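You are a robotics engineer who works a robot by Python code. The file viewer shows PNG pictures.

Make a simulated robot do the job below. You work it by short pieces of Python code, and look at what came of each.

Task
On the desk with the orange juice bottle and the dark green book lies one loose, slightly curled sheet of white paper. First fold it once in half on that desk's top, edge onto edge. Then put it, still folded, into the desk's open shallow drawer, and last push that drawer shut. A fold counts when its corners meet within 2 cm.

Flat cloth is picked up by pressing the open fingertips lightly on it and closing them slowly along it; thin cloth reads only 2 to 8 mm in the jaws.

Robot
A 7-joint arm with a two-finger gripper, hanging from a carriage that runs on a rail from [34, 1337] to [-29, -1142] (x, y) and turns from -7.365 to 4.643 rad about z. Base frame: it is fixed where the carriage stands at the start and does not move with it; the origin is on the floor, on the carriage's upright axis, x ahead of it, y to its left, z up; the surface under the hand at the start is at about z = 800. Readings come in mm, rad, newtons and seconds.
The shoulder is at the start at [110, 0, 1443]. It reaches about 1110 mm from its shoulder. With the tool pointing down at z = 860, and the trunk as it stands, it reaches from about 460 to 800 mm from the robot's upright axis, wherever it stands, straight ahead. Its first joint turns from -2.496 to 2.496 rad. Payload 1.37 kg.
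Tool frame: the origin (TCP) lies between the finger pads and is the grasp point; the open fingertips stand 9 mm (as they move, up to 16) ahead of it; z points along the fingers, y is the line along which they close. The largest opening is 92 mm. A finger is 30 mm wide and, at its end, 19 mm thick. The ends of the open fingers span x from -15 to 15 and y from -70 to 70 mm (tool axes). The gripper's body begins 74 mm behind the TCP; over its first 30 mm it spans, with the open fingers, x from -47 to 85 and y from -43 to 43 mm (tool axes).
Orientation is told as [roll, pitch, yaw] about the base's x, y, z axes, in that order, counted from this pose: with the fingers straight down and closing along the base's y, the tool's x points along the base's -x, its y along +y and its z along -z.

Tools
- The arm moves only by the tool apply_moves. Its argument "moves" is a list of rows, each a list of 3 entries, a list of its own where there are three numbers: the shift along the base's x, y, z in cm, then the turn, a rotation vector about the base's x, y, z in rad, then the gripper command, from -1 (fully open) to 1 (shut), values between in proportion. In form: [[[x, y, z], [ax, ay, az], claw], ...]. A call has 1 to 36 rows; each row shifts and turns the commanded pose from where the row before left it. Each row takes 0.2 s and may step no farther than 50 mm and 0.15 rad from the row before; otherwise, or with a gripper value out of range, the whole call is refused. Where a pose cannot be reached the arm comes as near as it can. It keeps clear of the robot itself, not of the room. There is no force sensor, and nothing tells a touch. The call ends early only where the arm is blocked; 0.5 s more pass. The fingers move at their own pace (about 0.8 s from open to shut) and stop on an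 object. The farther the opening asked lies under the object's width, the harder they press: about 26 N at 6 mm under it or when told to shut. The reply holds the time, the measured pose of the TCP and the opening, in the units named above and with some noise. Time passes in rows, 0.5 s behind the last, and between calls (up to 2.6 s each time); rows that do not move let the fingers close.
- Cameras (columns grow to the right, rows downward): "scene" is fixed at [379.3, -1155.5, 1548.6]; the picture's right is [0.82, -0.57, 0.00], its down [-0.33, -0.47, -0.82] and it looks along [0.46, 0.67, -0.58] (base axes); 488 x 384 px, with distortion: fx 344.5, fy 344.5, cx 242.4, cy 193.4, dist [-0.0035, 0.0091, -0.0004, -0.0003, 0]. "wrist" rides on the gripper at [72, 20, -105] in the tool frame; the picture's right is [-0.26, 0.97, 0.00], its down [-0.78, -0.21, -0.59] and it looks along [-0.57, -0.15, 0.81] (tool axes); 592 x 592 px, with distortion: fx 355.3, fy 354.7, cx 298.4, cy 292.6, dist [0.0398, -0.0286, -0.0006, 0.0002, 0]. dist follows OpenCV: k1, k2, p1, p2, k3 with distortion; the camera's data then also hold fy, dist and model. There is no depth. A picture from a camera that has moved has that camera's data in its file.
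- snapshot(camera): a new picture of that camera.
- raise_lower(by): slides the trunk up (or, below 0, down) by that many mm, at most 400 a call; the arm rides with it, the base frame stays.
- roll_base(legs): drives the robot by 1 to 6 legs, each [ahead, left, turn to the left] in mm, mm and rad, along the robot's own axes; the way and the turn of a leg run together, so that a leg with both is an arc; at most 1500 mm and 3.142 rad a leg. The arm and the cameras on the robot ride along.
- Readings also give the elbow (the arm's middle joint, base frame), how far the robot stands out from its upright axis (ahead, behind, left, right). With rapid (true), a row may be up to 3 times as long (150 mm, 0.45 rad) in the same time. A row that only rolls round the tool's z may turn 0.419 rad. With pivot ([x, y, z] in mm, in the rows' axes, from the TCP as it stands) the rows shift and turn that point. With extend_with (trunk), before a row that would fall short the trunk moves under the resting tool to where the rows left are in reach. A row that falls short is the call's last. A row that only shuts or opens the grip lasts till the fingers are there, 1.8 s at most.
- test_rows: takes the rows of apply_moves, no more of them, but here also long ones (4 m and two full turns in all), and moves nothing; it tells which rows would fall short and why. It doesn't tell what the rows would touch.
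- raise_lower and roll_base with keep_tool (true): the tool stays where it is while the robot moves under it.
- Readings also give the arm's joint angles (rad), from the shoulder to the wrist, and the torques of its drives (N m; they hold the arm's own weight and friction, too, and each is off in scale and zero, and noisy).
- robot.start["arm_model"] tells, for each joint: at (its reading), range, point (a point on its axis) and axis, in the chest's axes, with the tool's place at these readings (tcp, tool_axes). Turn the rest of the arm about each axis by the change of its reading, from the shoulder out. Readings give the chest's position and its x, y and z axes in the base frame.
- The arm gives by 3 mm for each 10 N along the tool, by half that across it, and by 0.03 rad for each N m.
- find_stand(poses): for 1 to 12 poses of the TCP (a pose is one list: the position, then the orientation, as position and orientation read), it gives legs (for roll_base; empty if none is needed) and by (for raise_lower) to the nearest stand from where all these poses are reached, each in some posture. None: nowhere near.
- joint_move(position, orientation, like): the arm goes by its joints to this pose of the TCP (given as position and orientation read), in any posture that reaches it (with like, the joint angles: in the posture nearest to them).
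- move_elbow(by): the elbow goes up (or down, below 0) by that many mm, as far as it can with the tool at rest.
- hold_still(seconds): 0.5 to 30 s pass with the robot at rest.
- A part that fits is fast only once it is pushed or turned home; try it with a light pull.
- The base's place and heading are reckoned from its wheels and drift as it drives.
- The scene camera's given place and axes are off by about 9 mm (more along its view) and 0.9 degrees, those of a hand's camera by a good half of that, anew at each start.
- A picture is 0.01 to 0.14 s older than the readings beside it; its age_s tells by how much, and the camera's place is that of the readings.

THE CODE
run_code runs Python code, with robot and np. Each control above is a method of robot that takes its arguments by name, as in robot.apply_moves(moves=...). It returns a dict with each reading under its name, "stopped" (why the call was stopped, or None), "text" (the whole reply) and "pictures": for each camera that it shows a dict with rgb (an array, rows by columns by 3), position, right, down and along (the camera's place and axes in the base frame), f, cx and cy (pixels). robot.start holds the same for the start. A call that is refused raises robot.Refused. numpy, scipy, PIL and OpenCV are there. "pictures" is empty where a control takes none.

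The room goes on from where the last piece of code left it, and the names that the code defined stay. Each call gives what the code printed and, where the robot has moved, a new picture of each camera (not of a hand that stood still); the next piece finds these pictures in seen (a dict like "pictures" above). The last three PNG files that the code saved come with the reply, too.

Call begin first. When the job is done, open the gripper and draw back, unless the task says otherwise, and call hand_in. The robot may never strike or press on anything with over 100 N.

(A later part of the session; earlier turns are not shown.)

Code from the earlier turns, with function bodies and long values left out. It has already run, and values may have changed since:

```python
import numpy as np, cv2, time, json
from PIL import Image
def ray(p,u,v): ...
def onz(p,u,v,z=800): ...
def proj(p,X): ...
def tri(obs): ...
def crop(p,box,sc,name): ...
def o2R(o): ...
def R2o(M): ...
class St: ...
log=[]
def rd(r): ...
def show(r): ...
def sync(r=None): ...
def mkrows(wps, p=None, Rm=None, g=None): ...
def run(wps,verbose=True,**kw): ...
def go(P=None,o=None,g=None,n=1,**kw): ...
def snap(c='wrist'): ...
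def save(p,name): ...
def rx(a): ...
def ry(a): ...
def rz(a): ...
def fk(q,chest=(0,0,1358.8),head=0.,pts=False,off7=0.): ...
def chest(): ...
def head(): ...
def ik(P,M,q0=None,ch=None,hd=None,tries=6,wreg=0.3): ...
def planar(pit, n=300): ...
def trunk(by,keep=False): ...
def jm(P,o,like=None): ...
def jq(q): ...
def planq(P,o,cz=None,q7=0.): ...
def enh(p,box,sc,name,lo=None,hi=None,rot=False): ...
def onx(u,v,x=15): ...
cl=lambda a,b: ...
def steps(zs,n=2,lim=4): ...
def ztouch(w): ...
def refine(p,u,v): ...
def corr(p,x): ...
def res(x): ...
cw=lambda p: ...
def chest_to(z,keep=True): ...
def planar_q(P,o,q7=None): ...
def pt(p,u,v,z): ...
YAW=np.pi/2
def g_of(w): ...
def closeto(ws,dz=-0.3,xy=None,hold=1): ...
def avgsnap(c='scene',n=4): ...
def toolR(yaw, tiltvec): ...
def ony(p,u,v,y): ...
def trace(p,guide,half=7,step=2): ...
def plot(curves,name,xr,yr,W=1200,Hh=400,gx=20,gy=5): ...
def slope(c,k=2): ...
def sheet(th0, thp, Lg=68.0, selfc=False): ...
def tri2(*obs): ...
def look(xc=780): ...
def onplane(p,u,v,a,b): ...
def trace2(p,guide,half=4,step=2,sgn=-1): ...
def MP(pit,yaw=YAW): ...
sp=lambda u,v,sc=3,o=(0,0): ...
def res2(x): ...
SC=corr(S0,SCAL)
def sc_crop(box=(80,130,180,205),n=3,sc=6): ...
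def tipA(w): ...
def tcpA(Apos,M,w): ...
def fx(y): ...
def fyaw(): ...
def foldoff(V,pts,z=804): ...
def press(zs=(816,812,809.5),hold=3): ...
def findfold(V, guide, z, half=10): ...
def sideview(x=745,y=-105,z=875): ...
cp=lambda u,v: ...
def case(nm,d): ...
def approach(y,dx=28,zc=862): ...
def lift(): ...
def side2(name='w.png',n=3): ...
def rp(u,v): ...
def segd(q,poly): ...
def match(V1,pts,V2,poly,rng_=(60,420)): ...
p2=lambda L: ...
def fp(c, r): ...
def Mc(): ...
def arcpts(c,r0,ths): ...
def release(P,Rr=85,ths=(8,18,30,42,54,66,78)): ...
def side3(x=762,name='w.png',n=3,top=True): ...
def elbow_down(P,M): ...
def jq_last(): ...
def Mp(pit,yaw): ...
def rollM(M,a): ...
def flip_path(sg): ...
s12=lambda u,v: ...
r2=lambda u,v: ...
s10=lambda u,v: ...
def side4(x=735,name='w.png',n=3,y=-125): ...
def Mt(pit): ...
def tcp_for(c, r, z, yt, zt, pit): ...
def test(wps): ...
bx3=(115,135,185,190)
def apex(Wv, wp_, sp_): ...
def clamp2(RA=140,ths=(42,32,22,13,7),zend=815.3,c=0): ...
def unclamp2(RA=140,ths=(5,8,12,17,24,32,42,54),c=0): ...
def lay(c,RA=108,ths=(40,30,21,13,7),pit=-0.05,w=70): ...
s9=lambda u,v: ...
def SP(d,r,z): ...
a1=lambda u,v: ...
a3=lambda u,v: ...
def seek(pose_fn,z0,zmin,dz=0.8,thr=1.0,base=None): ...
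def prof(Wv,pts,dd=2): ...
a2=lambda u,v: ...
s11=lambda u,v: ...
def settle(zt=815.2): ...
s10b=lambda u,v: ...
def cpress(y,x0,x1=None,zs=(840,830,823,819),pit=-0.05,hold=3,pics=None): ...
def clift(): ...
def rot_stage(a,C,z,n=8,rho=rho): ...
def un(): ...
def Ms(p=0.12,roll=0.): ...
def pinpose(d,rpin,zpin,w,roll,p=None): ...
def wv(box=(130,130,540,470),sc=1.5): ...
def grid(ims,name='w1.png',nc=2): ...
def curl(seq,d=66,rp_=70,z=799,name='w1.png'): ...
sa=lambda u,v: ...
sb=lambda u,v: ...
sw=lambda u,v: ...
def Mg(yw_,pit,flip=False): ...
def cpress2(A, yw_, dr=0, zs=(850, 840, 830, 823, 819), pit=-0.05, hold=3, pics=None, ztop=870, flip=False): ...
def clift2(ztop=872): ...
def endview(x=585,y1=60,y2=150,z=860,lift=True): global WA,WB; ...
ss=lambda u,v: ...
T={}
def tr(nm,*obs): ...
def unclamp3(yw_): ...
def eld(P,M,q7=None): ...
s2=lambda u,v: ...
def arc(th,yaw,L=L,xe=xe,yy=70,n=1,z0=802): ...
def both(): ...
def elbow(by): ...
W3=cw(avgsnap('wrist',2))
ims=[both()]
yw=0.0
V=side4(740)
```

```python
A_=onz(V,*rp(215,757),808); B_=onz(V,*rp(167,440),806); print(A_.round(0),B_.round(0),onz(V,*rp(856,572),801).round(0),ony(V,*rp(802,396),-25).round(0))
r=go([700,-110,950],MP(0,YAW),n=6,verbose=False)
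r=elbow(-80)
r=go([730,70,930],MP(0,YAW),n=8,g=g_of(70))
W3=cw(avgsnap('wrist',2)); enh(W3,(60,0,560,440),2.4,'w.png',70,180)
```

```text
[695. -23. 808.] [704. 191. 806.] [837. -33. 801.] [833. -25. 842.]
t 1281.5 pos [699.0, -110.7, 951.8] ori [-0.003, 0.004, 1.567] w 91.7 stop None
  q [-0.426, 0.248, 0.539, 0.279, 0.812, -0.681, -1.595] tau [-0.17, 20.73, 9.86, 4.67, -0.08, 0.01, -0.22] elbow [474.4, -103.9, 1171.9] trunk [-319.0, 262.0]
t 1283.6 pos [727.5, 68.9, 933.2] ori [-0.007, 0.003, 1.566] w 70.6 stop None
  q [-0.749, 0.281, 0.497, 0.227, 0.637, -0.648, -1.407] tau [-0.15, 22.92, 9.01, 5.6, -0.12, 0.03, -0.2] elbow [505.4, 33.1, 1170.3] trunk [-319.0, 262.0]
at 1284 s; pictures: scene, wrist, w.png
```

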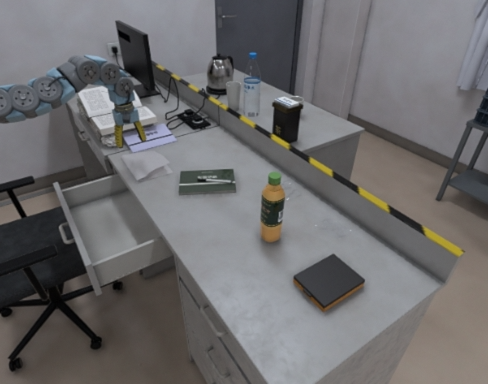

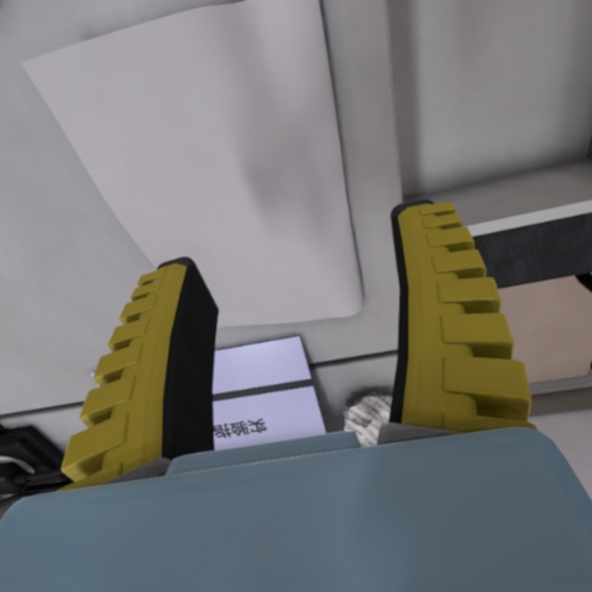

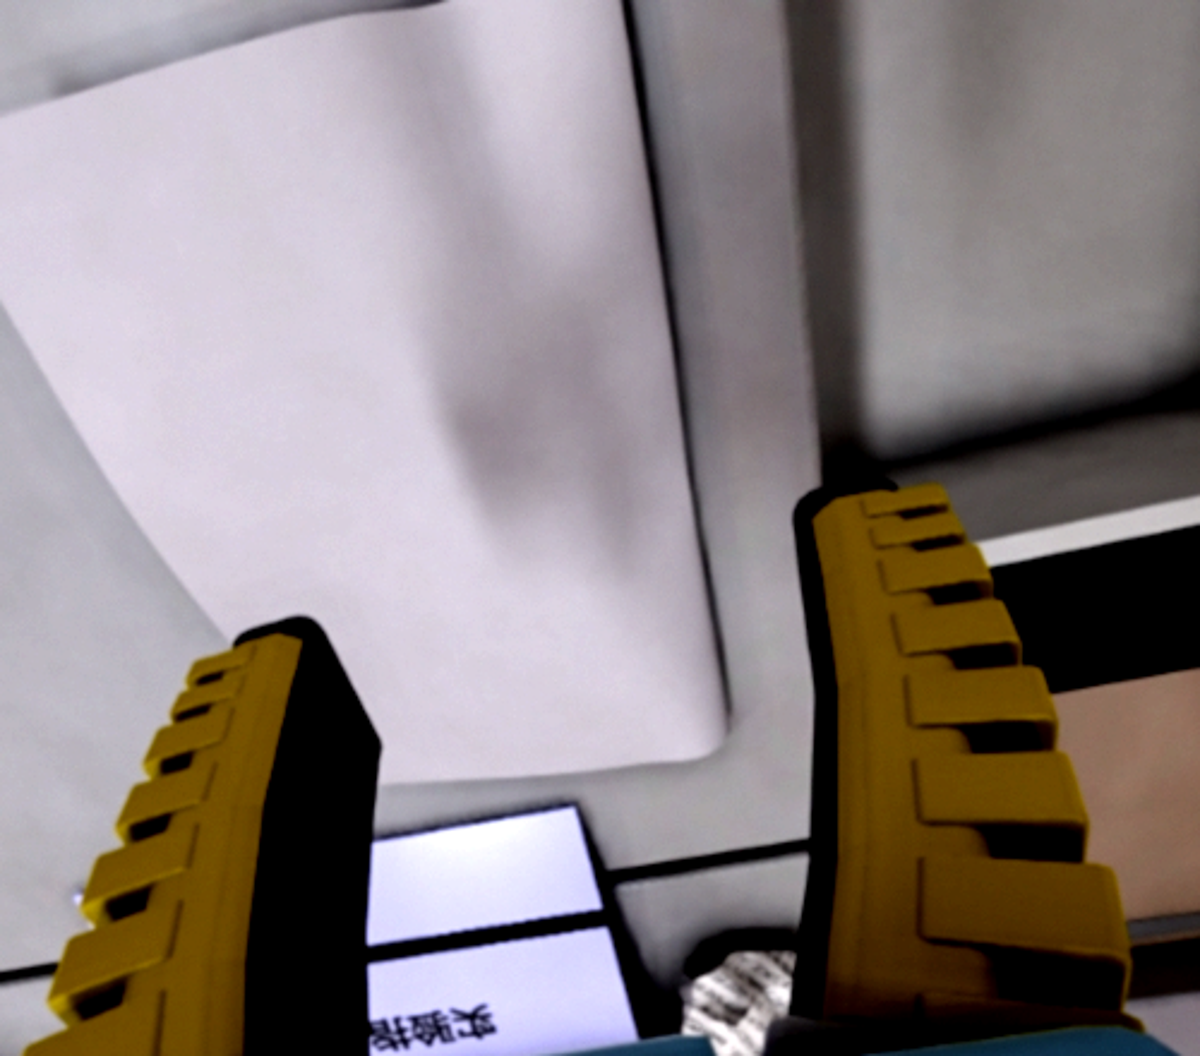

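```python
print([onz(W3,*sw(*p),806).round(0) for p in [(625,20),(660,260),(695,500),(725,730)]])
yw=0.0; pics=[]
Wp=cpress(92,700,698,zs=(850,840,830,823,818.5),pics=pics)
clift()
W=snap('wrist'); im=np.clip((W['rgb'][0:440,0:592].astype(float)-60)/125,0,1)*255; pics.append(np.hstack([im.astype(np.uint8),sc_crop(box=bx3,n=2,sc=8)]))
Image.fromarray(np.vstack(pics)).save('w1.png')
r=go([700,60,930],n=5,verbose=False)
V=side4(740)
```

```text
[array([694.,  -9., 806.]), array([696.,  37., 806.]), array([699., 100., 806.]), array([704., 184., 806.])]
[751.0, 91.4, 823.0] 70.6 24.77
at 1297 s; pictures: scene, wrist, w1.png, w.png
```

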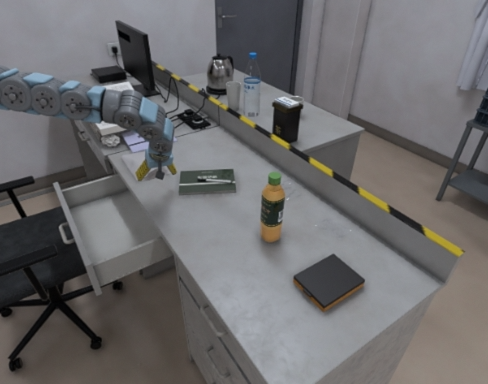

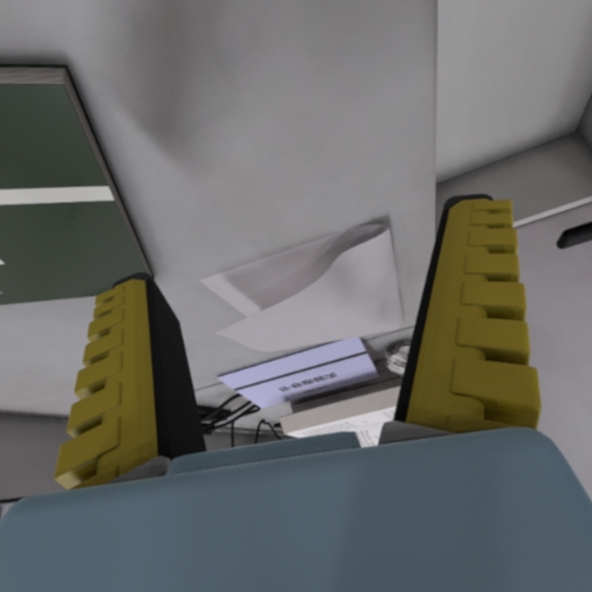

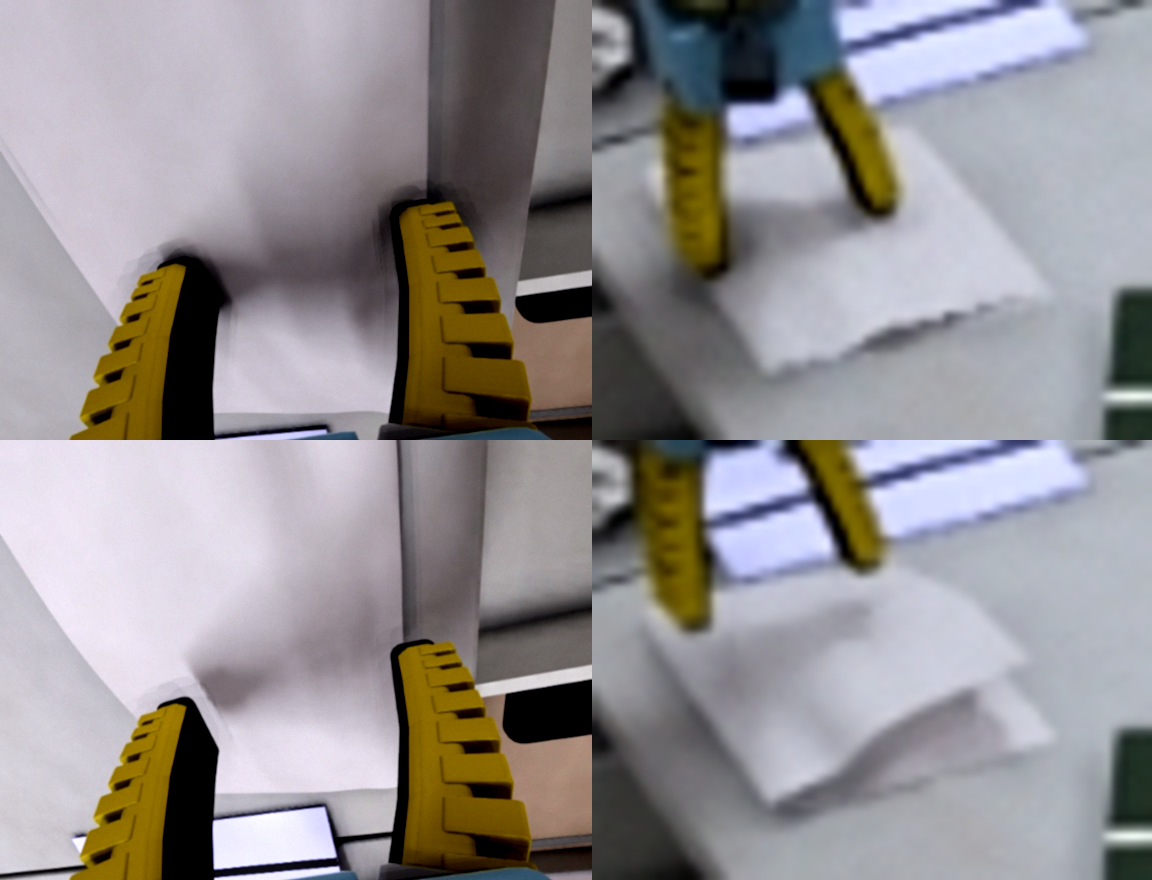

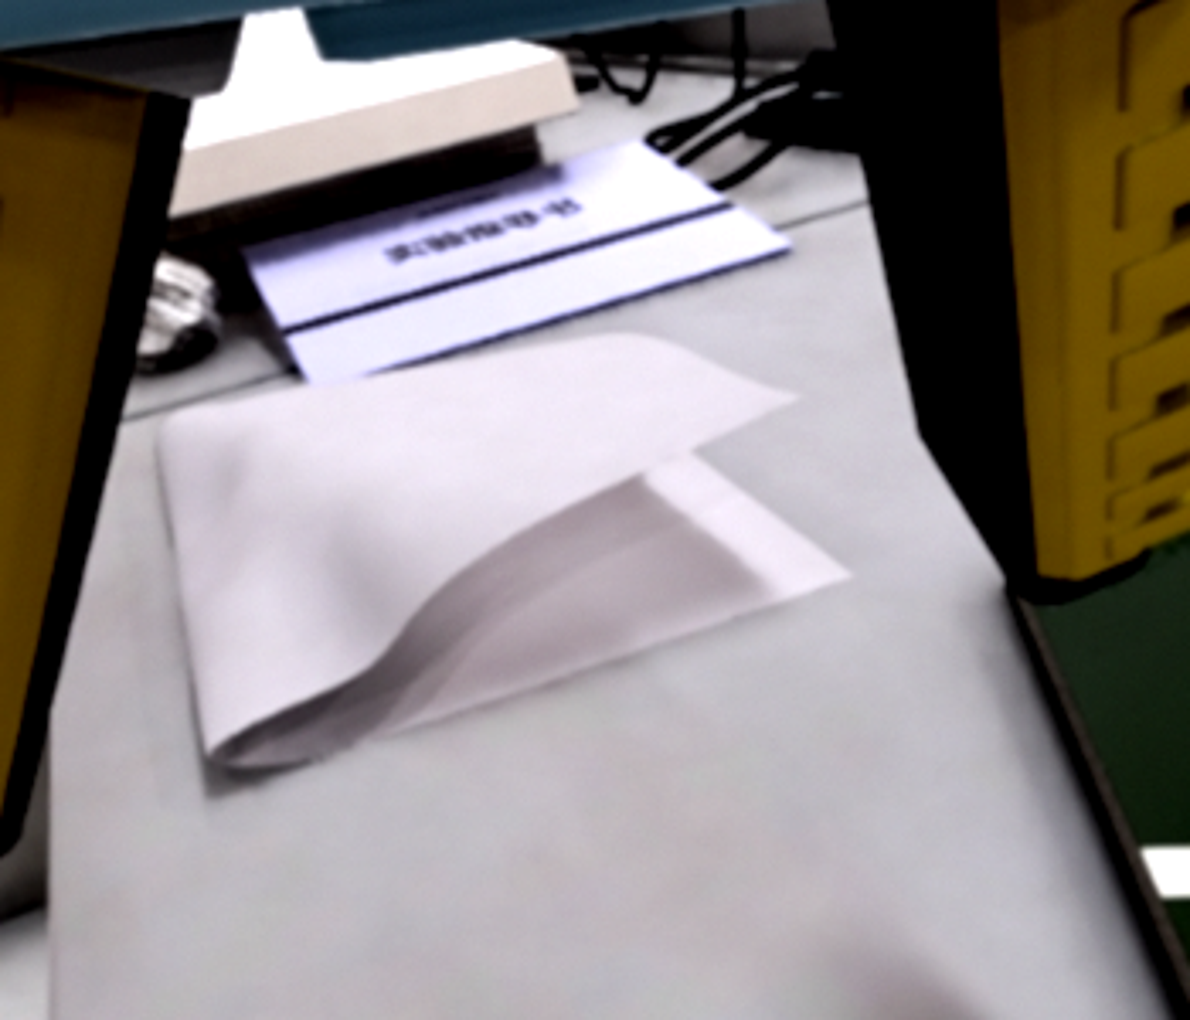

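```python
r=go([700,-110,950],MP(0,YAW),n=6,verbose=False)
r=elbow(-80)
fold=[np.array([694.,-23.]),np.array([704.,186.])]; yw=fyaw()-np.pi/2
r=go([720,40,950],Mp(-0.3,0.3),n=14,verbose=False)
r=go([*fp(0,100),910],Mp(-0.4,yw),n=8,verbose=False)
chest_to(1365)
r=elbow(-60)
r=clamp2(135,ths=(30,22,16,11,7),zend=814); settle(814.6)
curyaw=[yw]; C0=fp(0,72); C1=np.array([770.,80.]); a1=-np.pi/2; ims=[]
for f in (0.25,0.5):
    rot_stage(yw+(a1-yw)*f,C0+(C1-C0)*f,813.2,rho=45); settle(814.6); print(log[-1]['joint angles'])
    ims.append(both())
Image.fromarray(np.vstack(ims)).save('s.png')
```

```text
t 1299.5 pos [701.0, -111.5, 951.8] ori [0.005, 0.0, 1.57] w 92.1 stop None
  q [-0.632, 0.651, 0.632, -0.173, -0.428, -0.349, -1.958] tau [-0.27, 16.07, -8.83, 5.55, -0.2, 0.04, -0.09] elbow [536.1, -41.3, 1346.5] trunk [-325.0, 256.0]
!! time: 1299.8
position: [701.0, -111.5, 951.8]
orientation: [0.005, 0.0, 1.57]
width: 92.1
joint angles: [-0.632, 0.651, 0.632, -0.173, -0.428, -0.349, -1.958]
joint torques: [-0.34, 16.42, -9.17, 5.86, -0.07, 0.05, -0.17]
elbow: [536.1, -41.3, 1346.5]
out of reach, approached as far as the arm can: row 1 (row 1: joint 2, 3 at its end (1 is at the shoulder); short by 11.0 mm and 0.087 rad)
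joints allow a turn about the tool's z of: [4.887, -1.047]
trunk travel left (down, up): [-325.0, 256.0]
robot x, y, heading: [4.7, -3.5, -0.001]
stands out: [772.0, 140.0, 185.0, 209.0]
chest position: [-1.1, -0.2, 1407.3]
chest axes: [[1.0, 0.0, 0.0], [0.0, 1.0, 0.0], [0.0, 0.0, 1.0]]
t 1304.9 pos [800.1, 78.4, 912.0] ori [-0.002, -0.402, -0.046] w 92.1 stop None
  q [-0.942, 0.641, 0.634, -0.194, -0.415, -0.183, -0.009] tau [-0.19, 17.6, -8.37, 5.49, -0.14, 0.56, -0.2] elbow [527.0, 92.8, 1289.5] trunk [-282.0, 299.0]
t 1305.3 pos [800.0, 78.5, 911.8] ori [-0.001, -0.402, -0.045] w 92.1 stop None
  q [-0.941, 0.641, 0.634, -0.194, -0.414, -0.183, -0.009] tau [-0.54, 17.32, -8.71, 5.94, -0.04, 0.49, -0.25] elbow [527.0, 92.8, 1289.5] trunk [-282.0, 299.0]
t 1309.6 pos [815.6, 78.4, 816.0] ori [0.0, -0.395, -0.047] w 92.1 stop None
  q [-0.688, 0.529, 0.394, -0.18, 0.021, -0.155, -0.072] tau [0.04, 23.23, -1.91, 7.31, -0.11, 0.47, -0.15] elbow [554.0, 95.7, 1204.0] trunk [-282.0, 299.0]
settled [817.1, 77.2, 813.8] 812.6 24.03
-0.43 [812.5, 61.5, 814.3] [0.002, -0.398, -0.425] [-1.2, 21.2, 2.57, 6.79, -0.32, 0.45, -0.02]
settled [812.5, 61.5, 814.3] 813.2 21.2
[-0.871, 0.452, 0.45, -0.08, 0.009, -0.25, 0.433]
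-0.81 [800.9, 49.2, 815.4] [-0.004, -0.396, -0.806] [0.06, 22.89, 6.22, 7.07, -0.6, 0.21, -0.16]
settled [800.9, 49.2, 815.4] 813.2 22.89
[-0.836, 0.393, 0.398, 0.007, -0.04, -0.36, 0.935]
at 1314 s; pictures: scene, wrist, s.png
```

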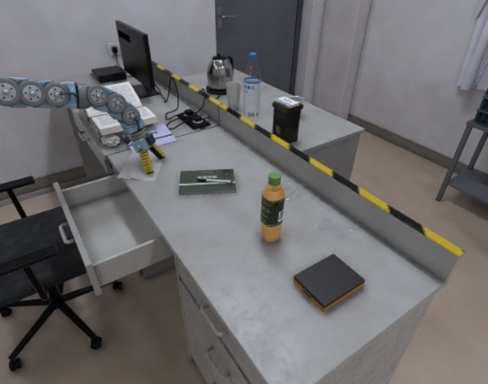

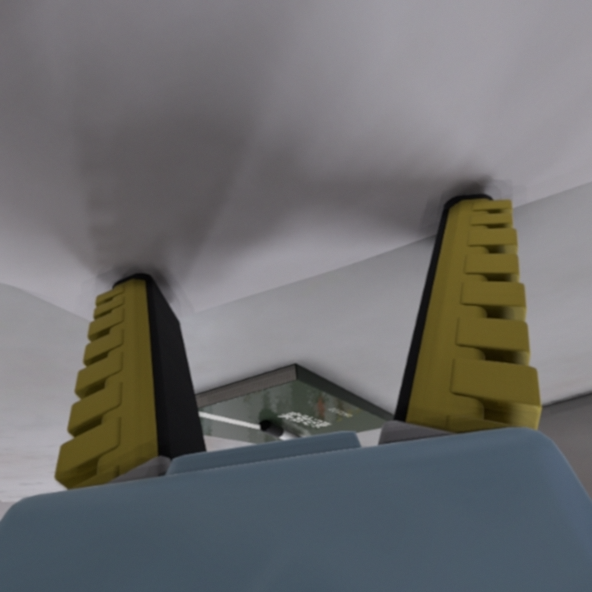

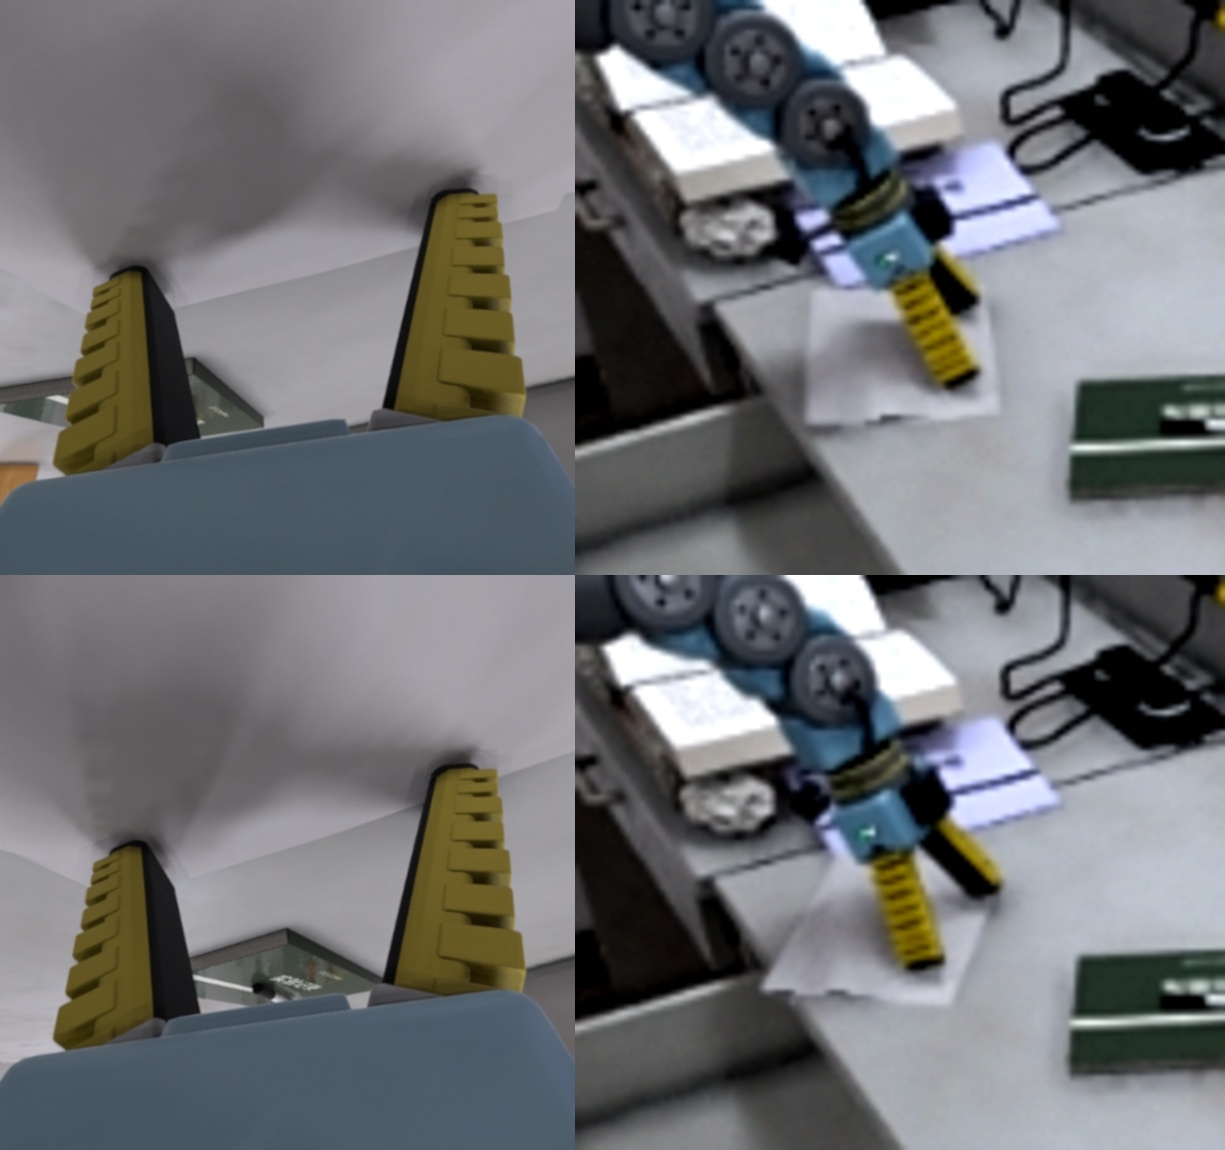

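```python
yw=-0.65
r=unclamp2(115,ths=(5,8,12,17,24,32,42,54))
trunk(110)
r=eld([715,100,1060],Mp(-0.1,-0.65))
trunk(1375-chest()[2])
W3=cw(avgsnap('wrist',2)); Image.fromarray(W3['rgb']).resize((1184,1184),Image.BICUBIC).save('w.png')
Image.fromarray(sc_crop(box=(90,110,210,210),n=3,sc=7)).save('s.png')
```

```text
t 1321.4 pos [763.5, 76.7, 902.1] ori [-0.003, -0.394, -0.808] w 92.1 stop None
  q [-1.173, 0.499, 0.606, -0.086, -0.255, -0.312, 0.906] tau [0.34, 15.81, 0.18, 8.28, -0.51, 0.35, -0.24] elbow [497.9, 170.1, 1240.7] trunk [-282.0, 299.0]
t 1323.2 pos [763.6, 78.0, 1012.7] ori [-0.002, -0.393, -0.811] w 92.1 stop None
  q [-1.176, 0.496, 0.606, -0.082, -0.244, -0.316, 0.902] tau [-0.49, 15.46, 0.93, 6.89, -0.61, 0.37, -0.25] elbow [498.2, 170.0, 1350.1] trunk [-416.0, 165.0]
[-0.78  0.25  0.53  0.3   0.73 -0.68  0.99]
t 1327.1 pos [714.9, 100.1, 1060.2] ori [0.001, -0.1, -0.652] w 92.1 stop None
  q [-1.007, 0.658, 0.641, -0.188, -0.543, -0.304, 0.712] tau [0.75, 13.29, -9.6, 6.97, -0.13, -0.29, -0.07] elbow [522.0, 114.1, 1459.4] trunk [-438.0, 143.0]
t 1329.4 pos [716.2, 100.5, 914.5] ori [0.001, -0.1, -0.652] w 92.1 stop None
  q [-1.007, 0.658, 0.641, -0.188, -0.541, -0.305, 0.71] tau [0.24, 17.64, -9.59, 4.87, -0.14, 0.06, -0.1] elbow [521.6, 115.9, 1314.7] trunk [-292.0, 289.0]
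at 1329 s; pictures: scene, wrist, w.png, s.png
```

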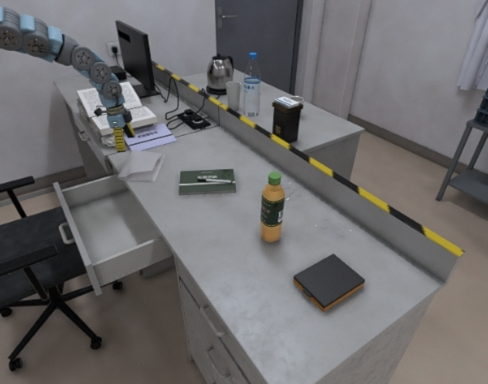

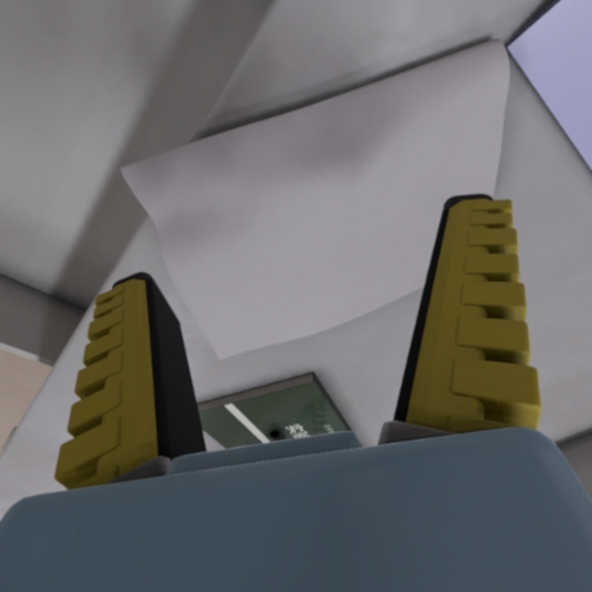

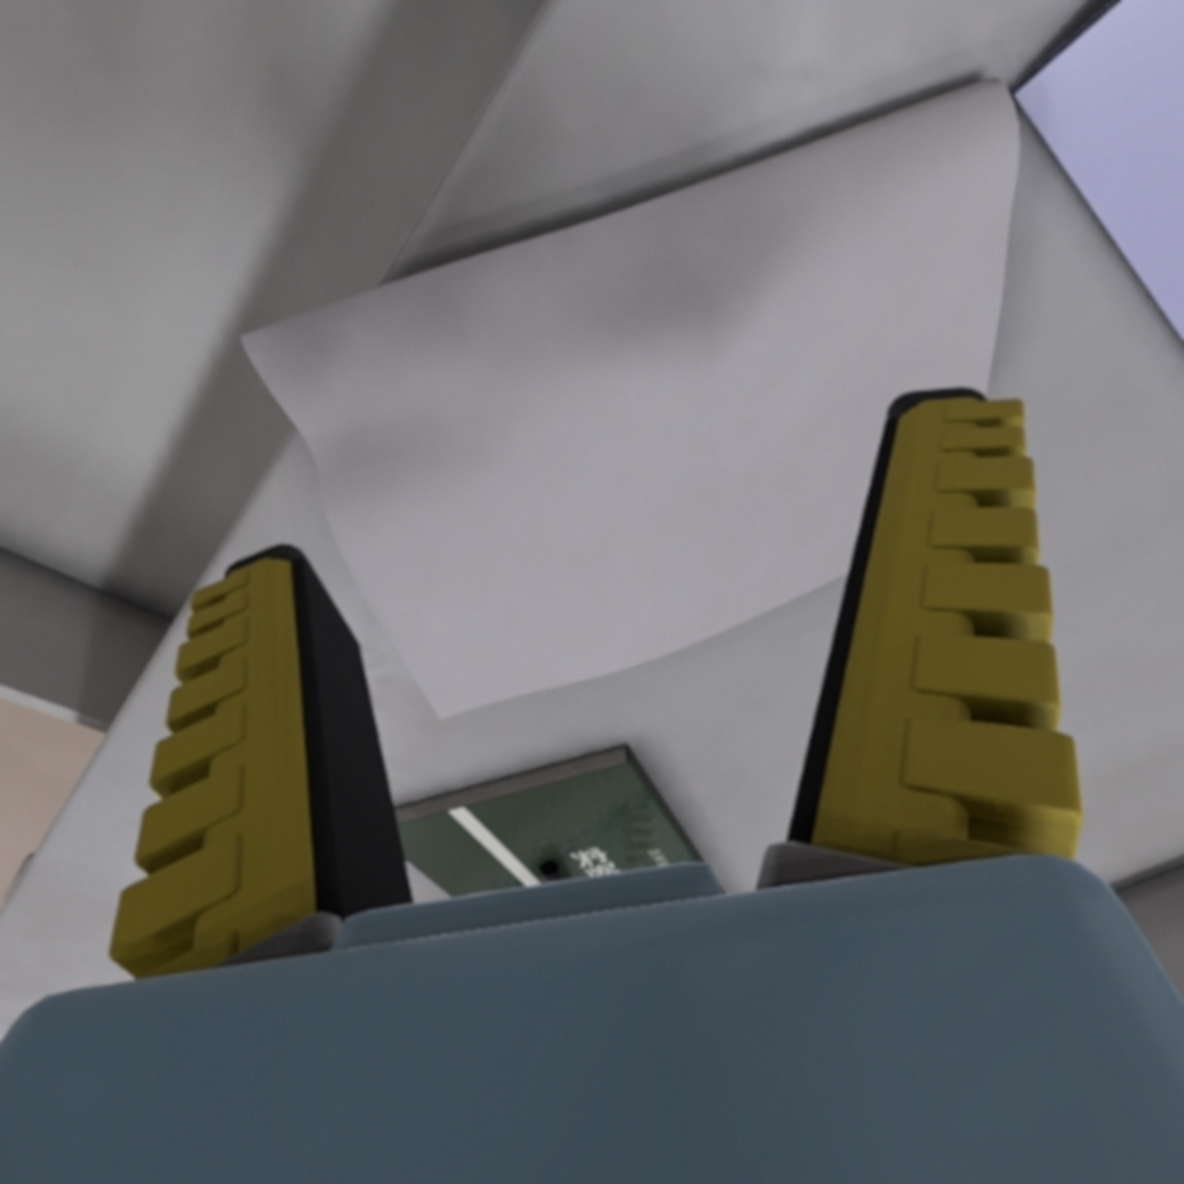

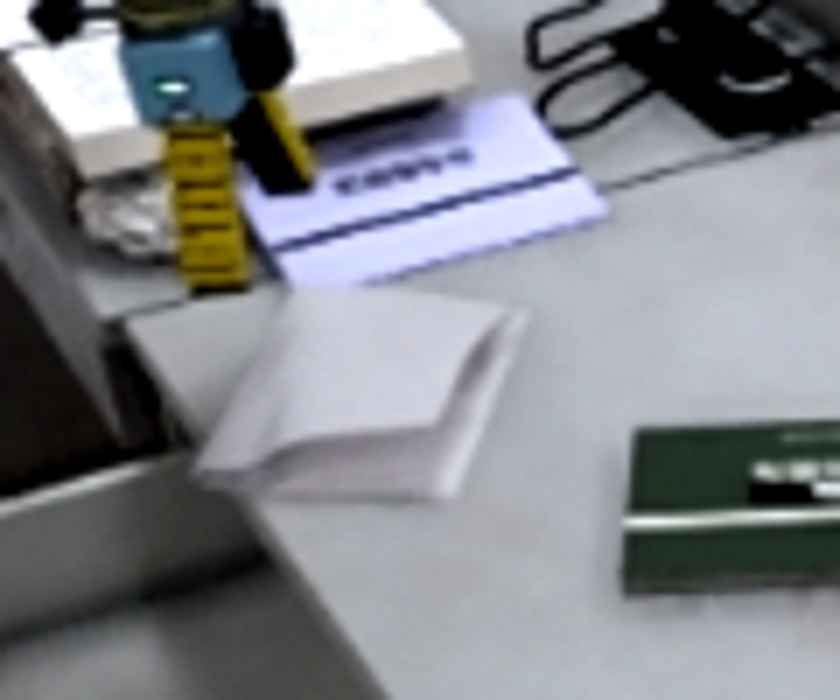

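```python
tr('apexS',(W3,*s2(242,338)),(SC,*ss(194,471)))
print(onz(W3,*s2(1000,80),806).round(0), onz(W3,*s2(1017,95),804).round(0), onz(SC,*ss(457,497),801).round(0), onz(SC,*ss(528,312),801).round(0))
trunk(125)
r=eld([685,70,1035],Mp(-0.3,-0.4))
trunk(1385-chest()[2])
```

```text
apexS [638.4  41.9 808.7] [0.1, 0.1]
[759. 211. 806.] [766. 212. 804.] [752. -53. 801.] [874. 118. 801.]
t 1331.4 pos [715.6, 101.2, 1037.6] ori [0.001, -0.1, -0.652] w 92.1 stop None
  q [-1.007, 0.656, 0.641, -0.188, -0.539, -0.304, 0.712] tau [-0.94, 16.14, -8.32, 4.84, -0.24, 0.06, -0.15] elbow [521.3, 113.3, 1436.7] trunk [-417.0, 164.0]
[-0.65  0.14  0.59  0.41  0.93 -0.62  1.01]
t 1337.4 pos [684.9, 69.9, 1036.0] ori [0.0, -0.301, -0.4] w 92.1 stop None
  q [-0.602, 0.145, 0.555, 0.422, 0.874, -0.635, 1.004] tau [0.85, 18.35, 8.78, 4.03, -0.58, 0.15, -0.19] elbow [439.8, -32.1, 1233.1] trunk [-417.0, 164.0]
t 1339.3 pos [686.8, 70.1, 921.4] ori [0.0, -0.301, -0.4] w 92.1 stop None
  q [-0.606, 0.145, 0.553, 0.419, 0.871, -0.634, 1.002] tau [-1.4, 19.49, 8.44, 3.64, -0.68, 0.33, -0.1] elbow [435.0, -33.4, 1120.7] trunk [-302.0, 279.0]
at 1339 s; pictures: scene, wrist
```

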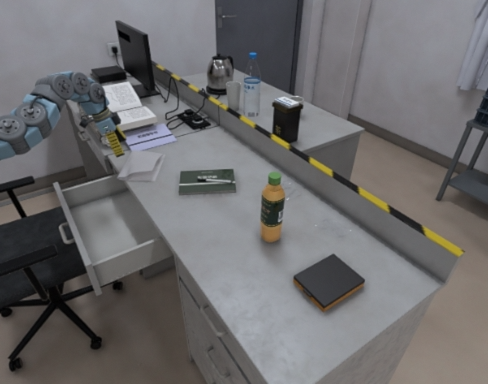

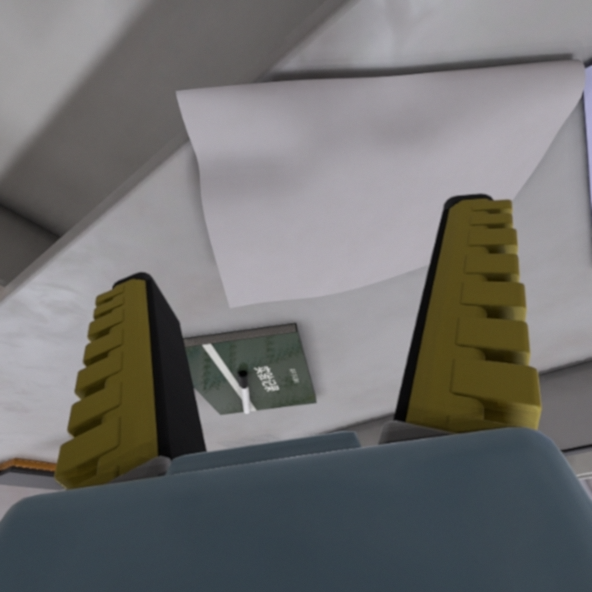

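```python
fold=[np.array([638.4,41.9]),np.array([759.,211.])]; yw=fyaw()-np.pi/2
r=go([*fp(0,100),900],Mp(-0.4,yw),n=8,verbose=False)
r=clamp2(135,ths=(30,22,16,11,7),zend=814); settle(814.6)
curyaw=[yw]; ims=[]
rot_stage(yw,np.array([762.,64.]),813.0,rho=45,n=4); settle(814.6)
rot_stage(-1.1,np.array([766.,66.]),813.0,rho=45); settle(814.6); ims.append(both())
rot_stage(-1.55,np.array([768.,70.]),813.0,rho=45); settle(814.6); ims.append(both()); print(log[-1]['joint angles'])
Image.fromarray(np.vstack(ims)).save('s.png')
```

```text
t 1345.7 pos [791.9, 57.4, 814.0] ori [0.002, -0.401, -0.616] w 92.1 stop None
  q [-0.864, 0.288, 0.419, 0.113, 0.216, -0.408, 0.806] tau [-0.22, 20.64, 9.61, 5.07, -0.47, 0.3, -0.05] elbow [492.4, 97.4, 1097.2] trunk [-302.0, 279.0]
settled [791.9, 57.4, 814.0] 814.0 20.64
-0.62 [798.3, 38.3, 814.0] [0.002, -0.4, -0.618] [0.87, 11.76, 7.51, -2.39, -0.49, -1.27, -0.24]
settled [798.3, 38.3, 814.0] 813.0 11.76
-1.1 [785.5, 25.4, 812.8] [-0.002, -0.402, -1.102] [0.69, 16.77, 3.73, -0.6, -0.67, -0.81, -0.15]
settled [785.5, 25.4, 812.8] 813.0 16.77
-1.55 [768.9, 24.3, 814.4] [0.003, -0.4, -1.55] [0.41, 27.0, -0.75, 2.65, -0.63, -0.27, -0.21]
settled [768.9, 24.3, 814.4] 813.0 27.0
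[-0.319, 0.408, 0.07, 0.019, -0.354, -0.461, 1.817]
at 1351 s; pictures: scene, wrist, s.png
```

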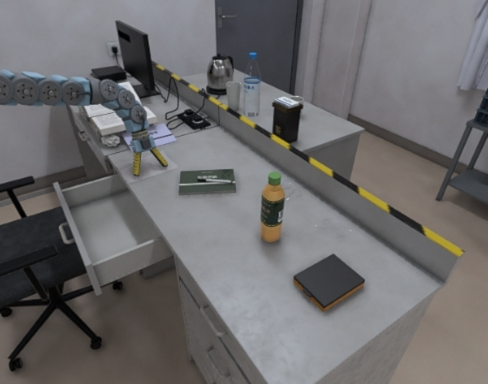

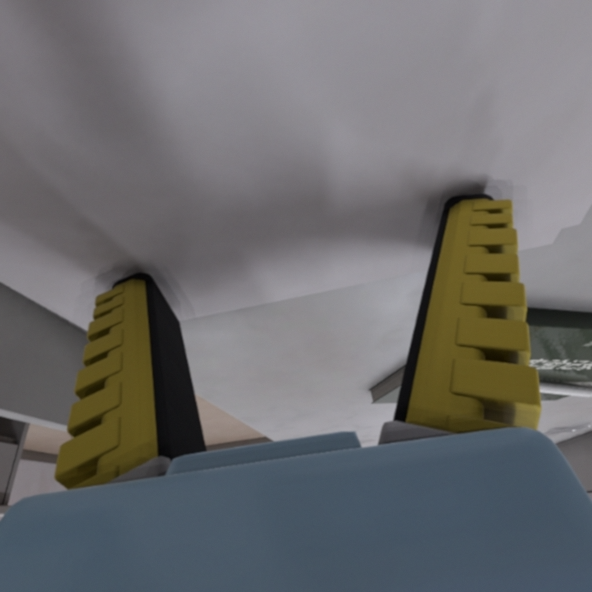

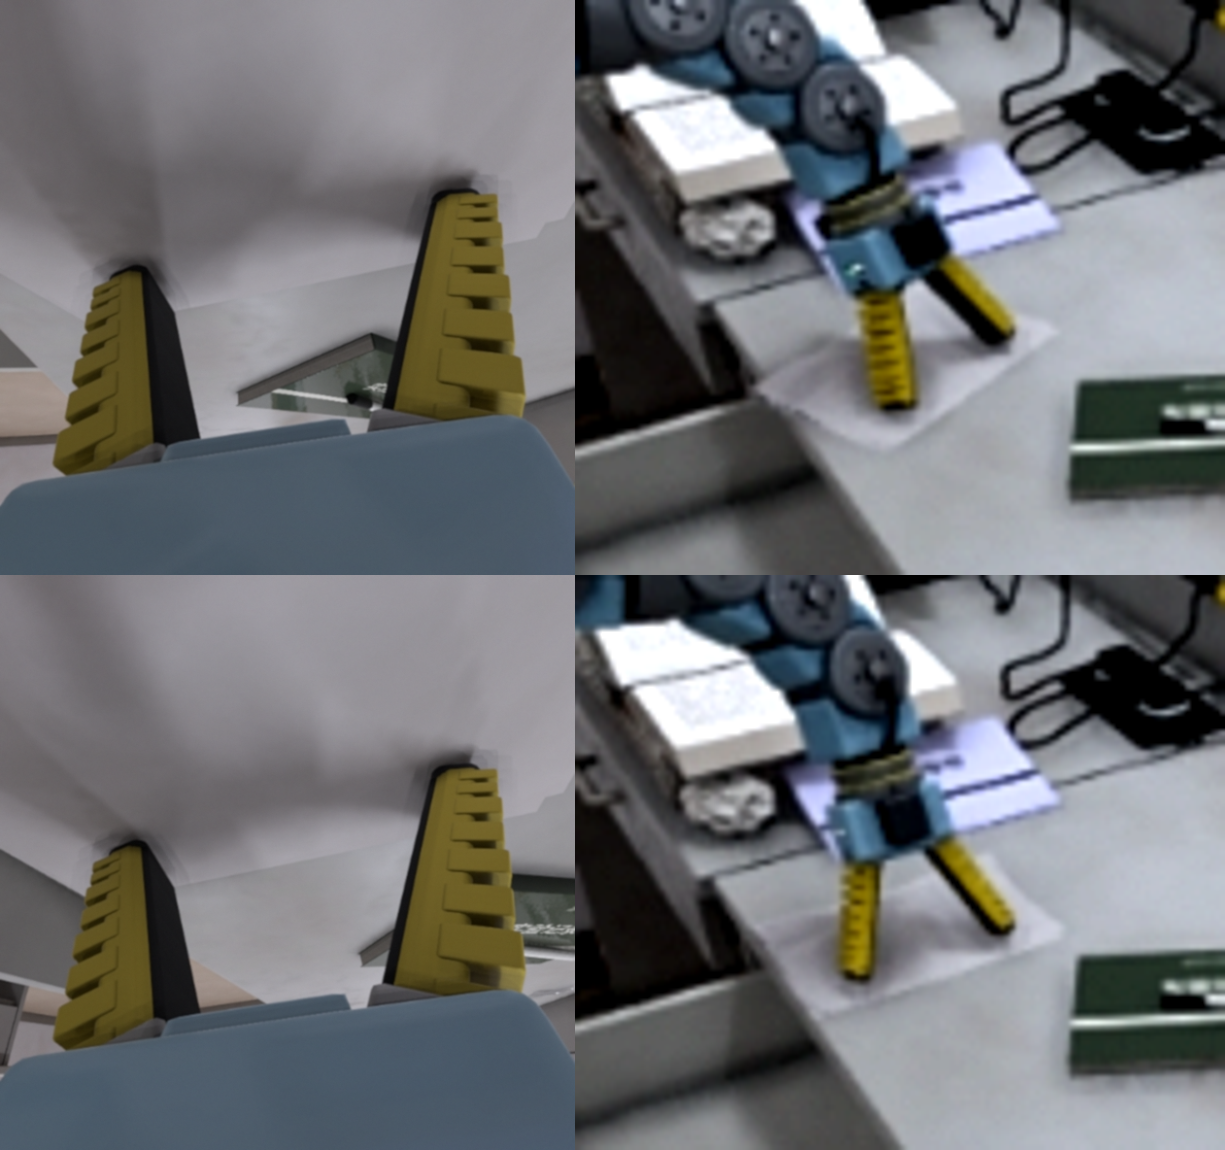

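```python
yw=-1.55
r=unclamp2(115,ths=(5,8,12,17,24,32,42,54))
r=go([745,80,940],n=4,verbose=False)
trunk(1461-chest()[2])
Image.fromarray(sc_crop(box=(90,110,210,210),n=3,sc=7)).save('s.png')
SG=-1; ang=0.02
q,e=ik(np.array([590.,100,925]),Ms(0.12),q0=[0.3,-0.1,-0.2,0.4,1.7,-0.14,0.9],tries=1,wreg=0.02); print(q.round(2),e)
r=jm([590,100,925],Ms(0.12),q)
r=go([595,130,845],n=5)
WA=cw(avgsnap('wrist',3)); enh(WA,(100,60,592,440),2.4,'w1.png',50,190)
r=go([595,60,830],n=5)
WB=cw(avgsnap('wrist',3)); enh(WB,(20,60,512,440),2.4,'w.png',50,190)
```

```text
t 1357.9 pos [767.4, 72.6, 900.8] ori [0.001, -0.4, -1.55] w 92.1 stop None
  q [-0.368, 0.363, 0.054, 0.171, -0.353, -0.62, 1.733] tau [-0.02, 30.21, 0.78, 7.41, -0.93, -0.1, -0.29] elbow [541.8, 131.6, 1148.2] trunk [-302.0, 279.0]
t 1360.8 pos [744.2, 78.9, 1017.5] ori [0.0, -0.403, -1.552] w 92.1 stop None
  q [-0.728, 0.344, 0.307, 0.201, -0.105, -0.661, 1.688] tau [0.36, 25.67, 5.09, 5.86, -0.93, 0.2, -0.2] elbow [520.2, 141.5, 1240.3] trunk [-380.0, 201.0]
[ 0.09 -0.13 -0.31  0.44  1.51 -0.08  1.01] 3.6570333495123898e-06
t 1366.4 pos [589.3, 100.5, 925.7] ori [-0.016, 1.451, -3.136] w 92.1 stop None
  q [0.131, -0.134, -0.332, 0.435, 1.454, -0.098, 1.012] tau [-0.85, 8.19, -7.69, 8.46, 0.22, -0.74, -0.24] elbow [127.4, 139.3, 1010.0] trunk [-380.0, 201.0]
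t 1368.0 pos [594.8, 128.4, 845.8] ori [0.009, 1.453, -3.115] w 92.1 stop None
  q [0.606, -0.145, -0.356, 0.309, 1.686, -0.213, 0.456] tau [0.55, 2.91, -13.05, 5.86, 0.32, -1.38, -0.27] elbow [164.0, 174.3, 1005.6] trunk [-380.0, 201.0]
t 1369.5 pos [594.8, 60.1, 829.6] ori [0.001, 1.453, -3.121] w 92.1 stop None
  q [0.618, -0.117, -0.262, 0.318, 1.716, -0.215, 0.649] tau [0.23, 6.16, -10.49, 6.86, 0.43, -1.37, -0.27] elbow [163.5, 123.9, 976.8] trunk [-380.0, 201.0]
at 1369 s; pictures: scene, wrist, s.png, w1.png, w.png
```

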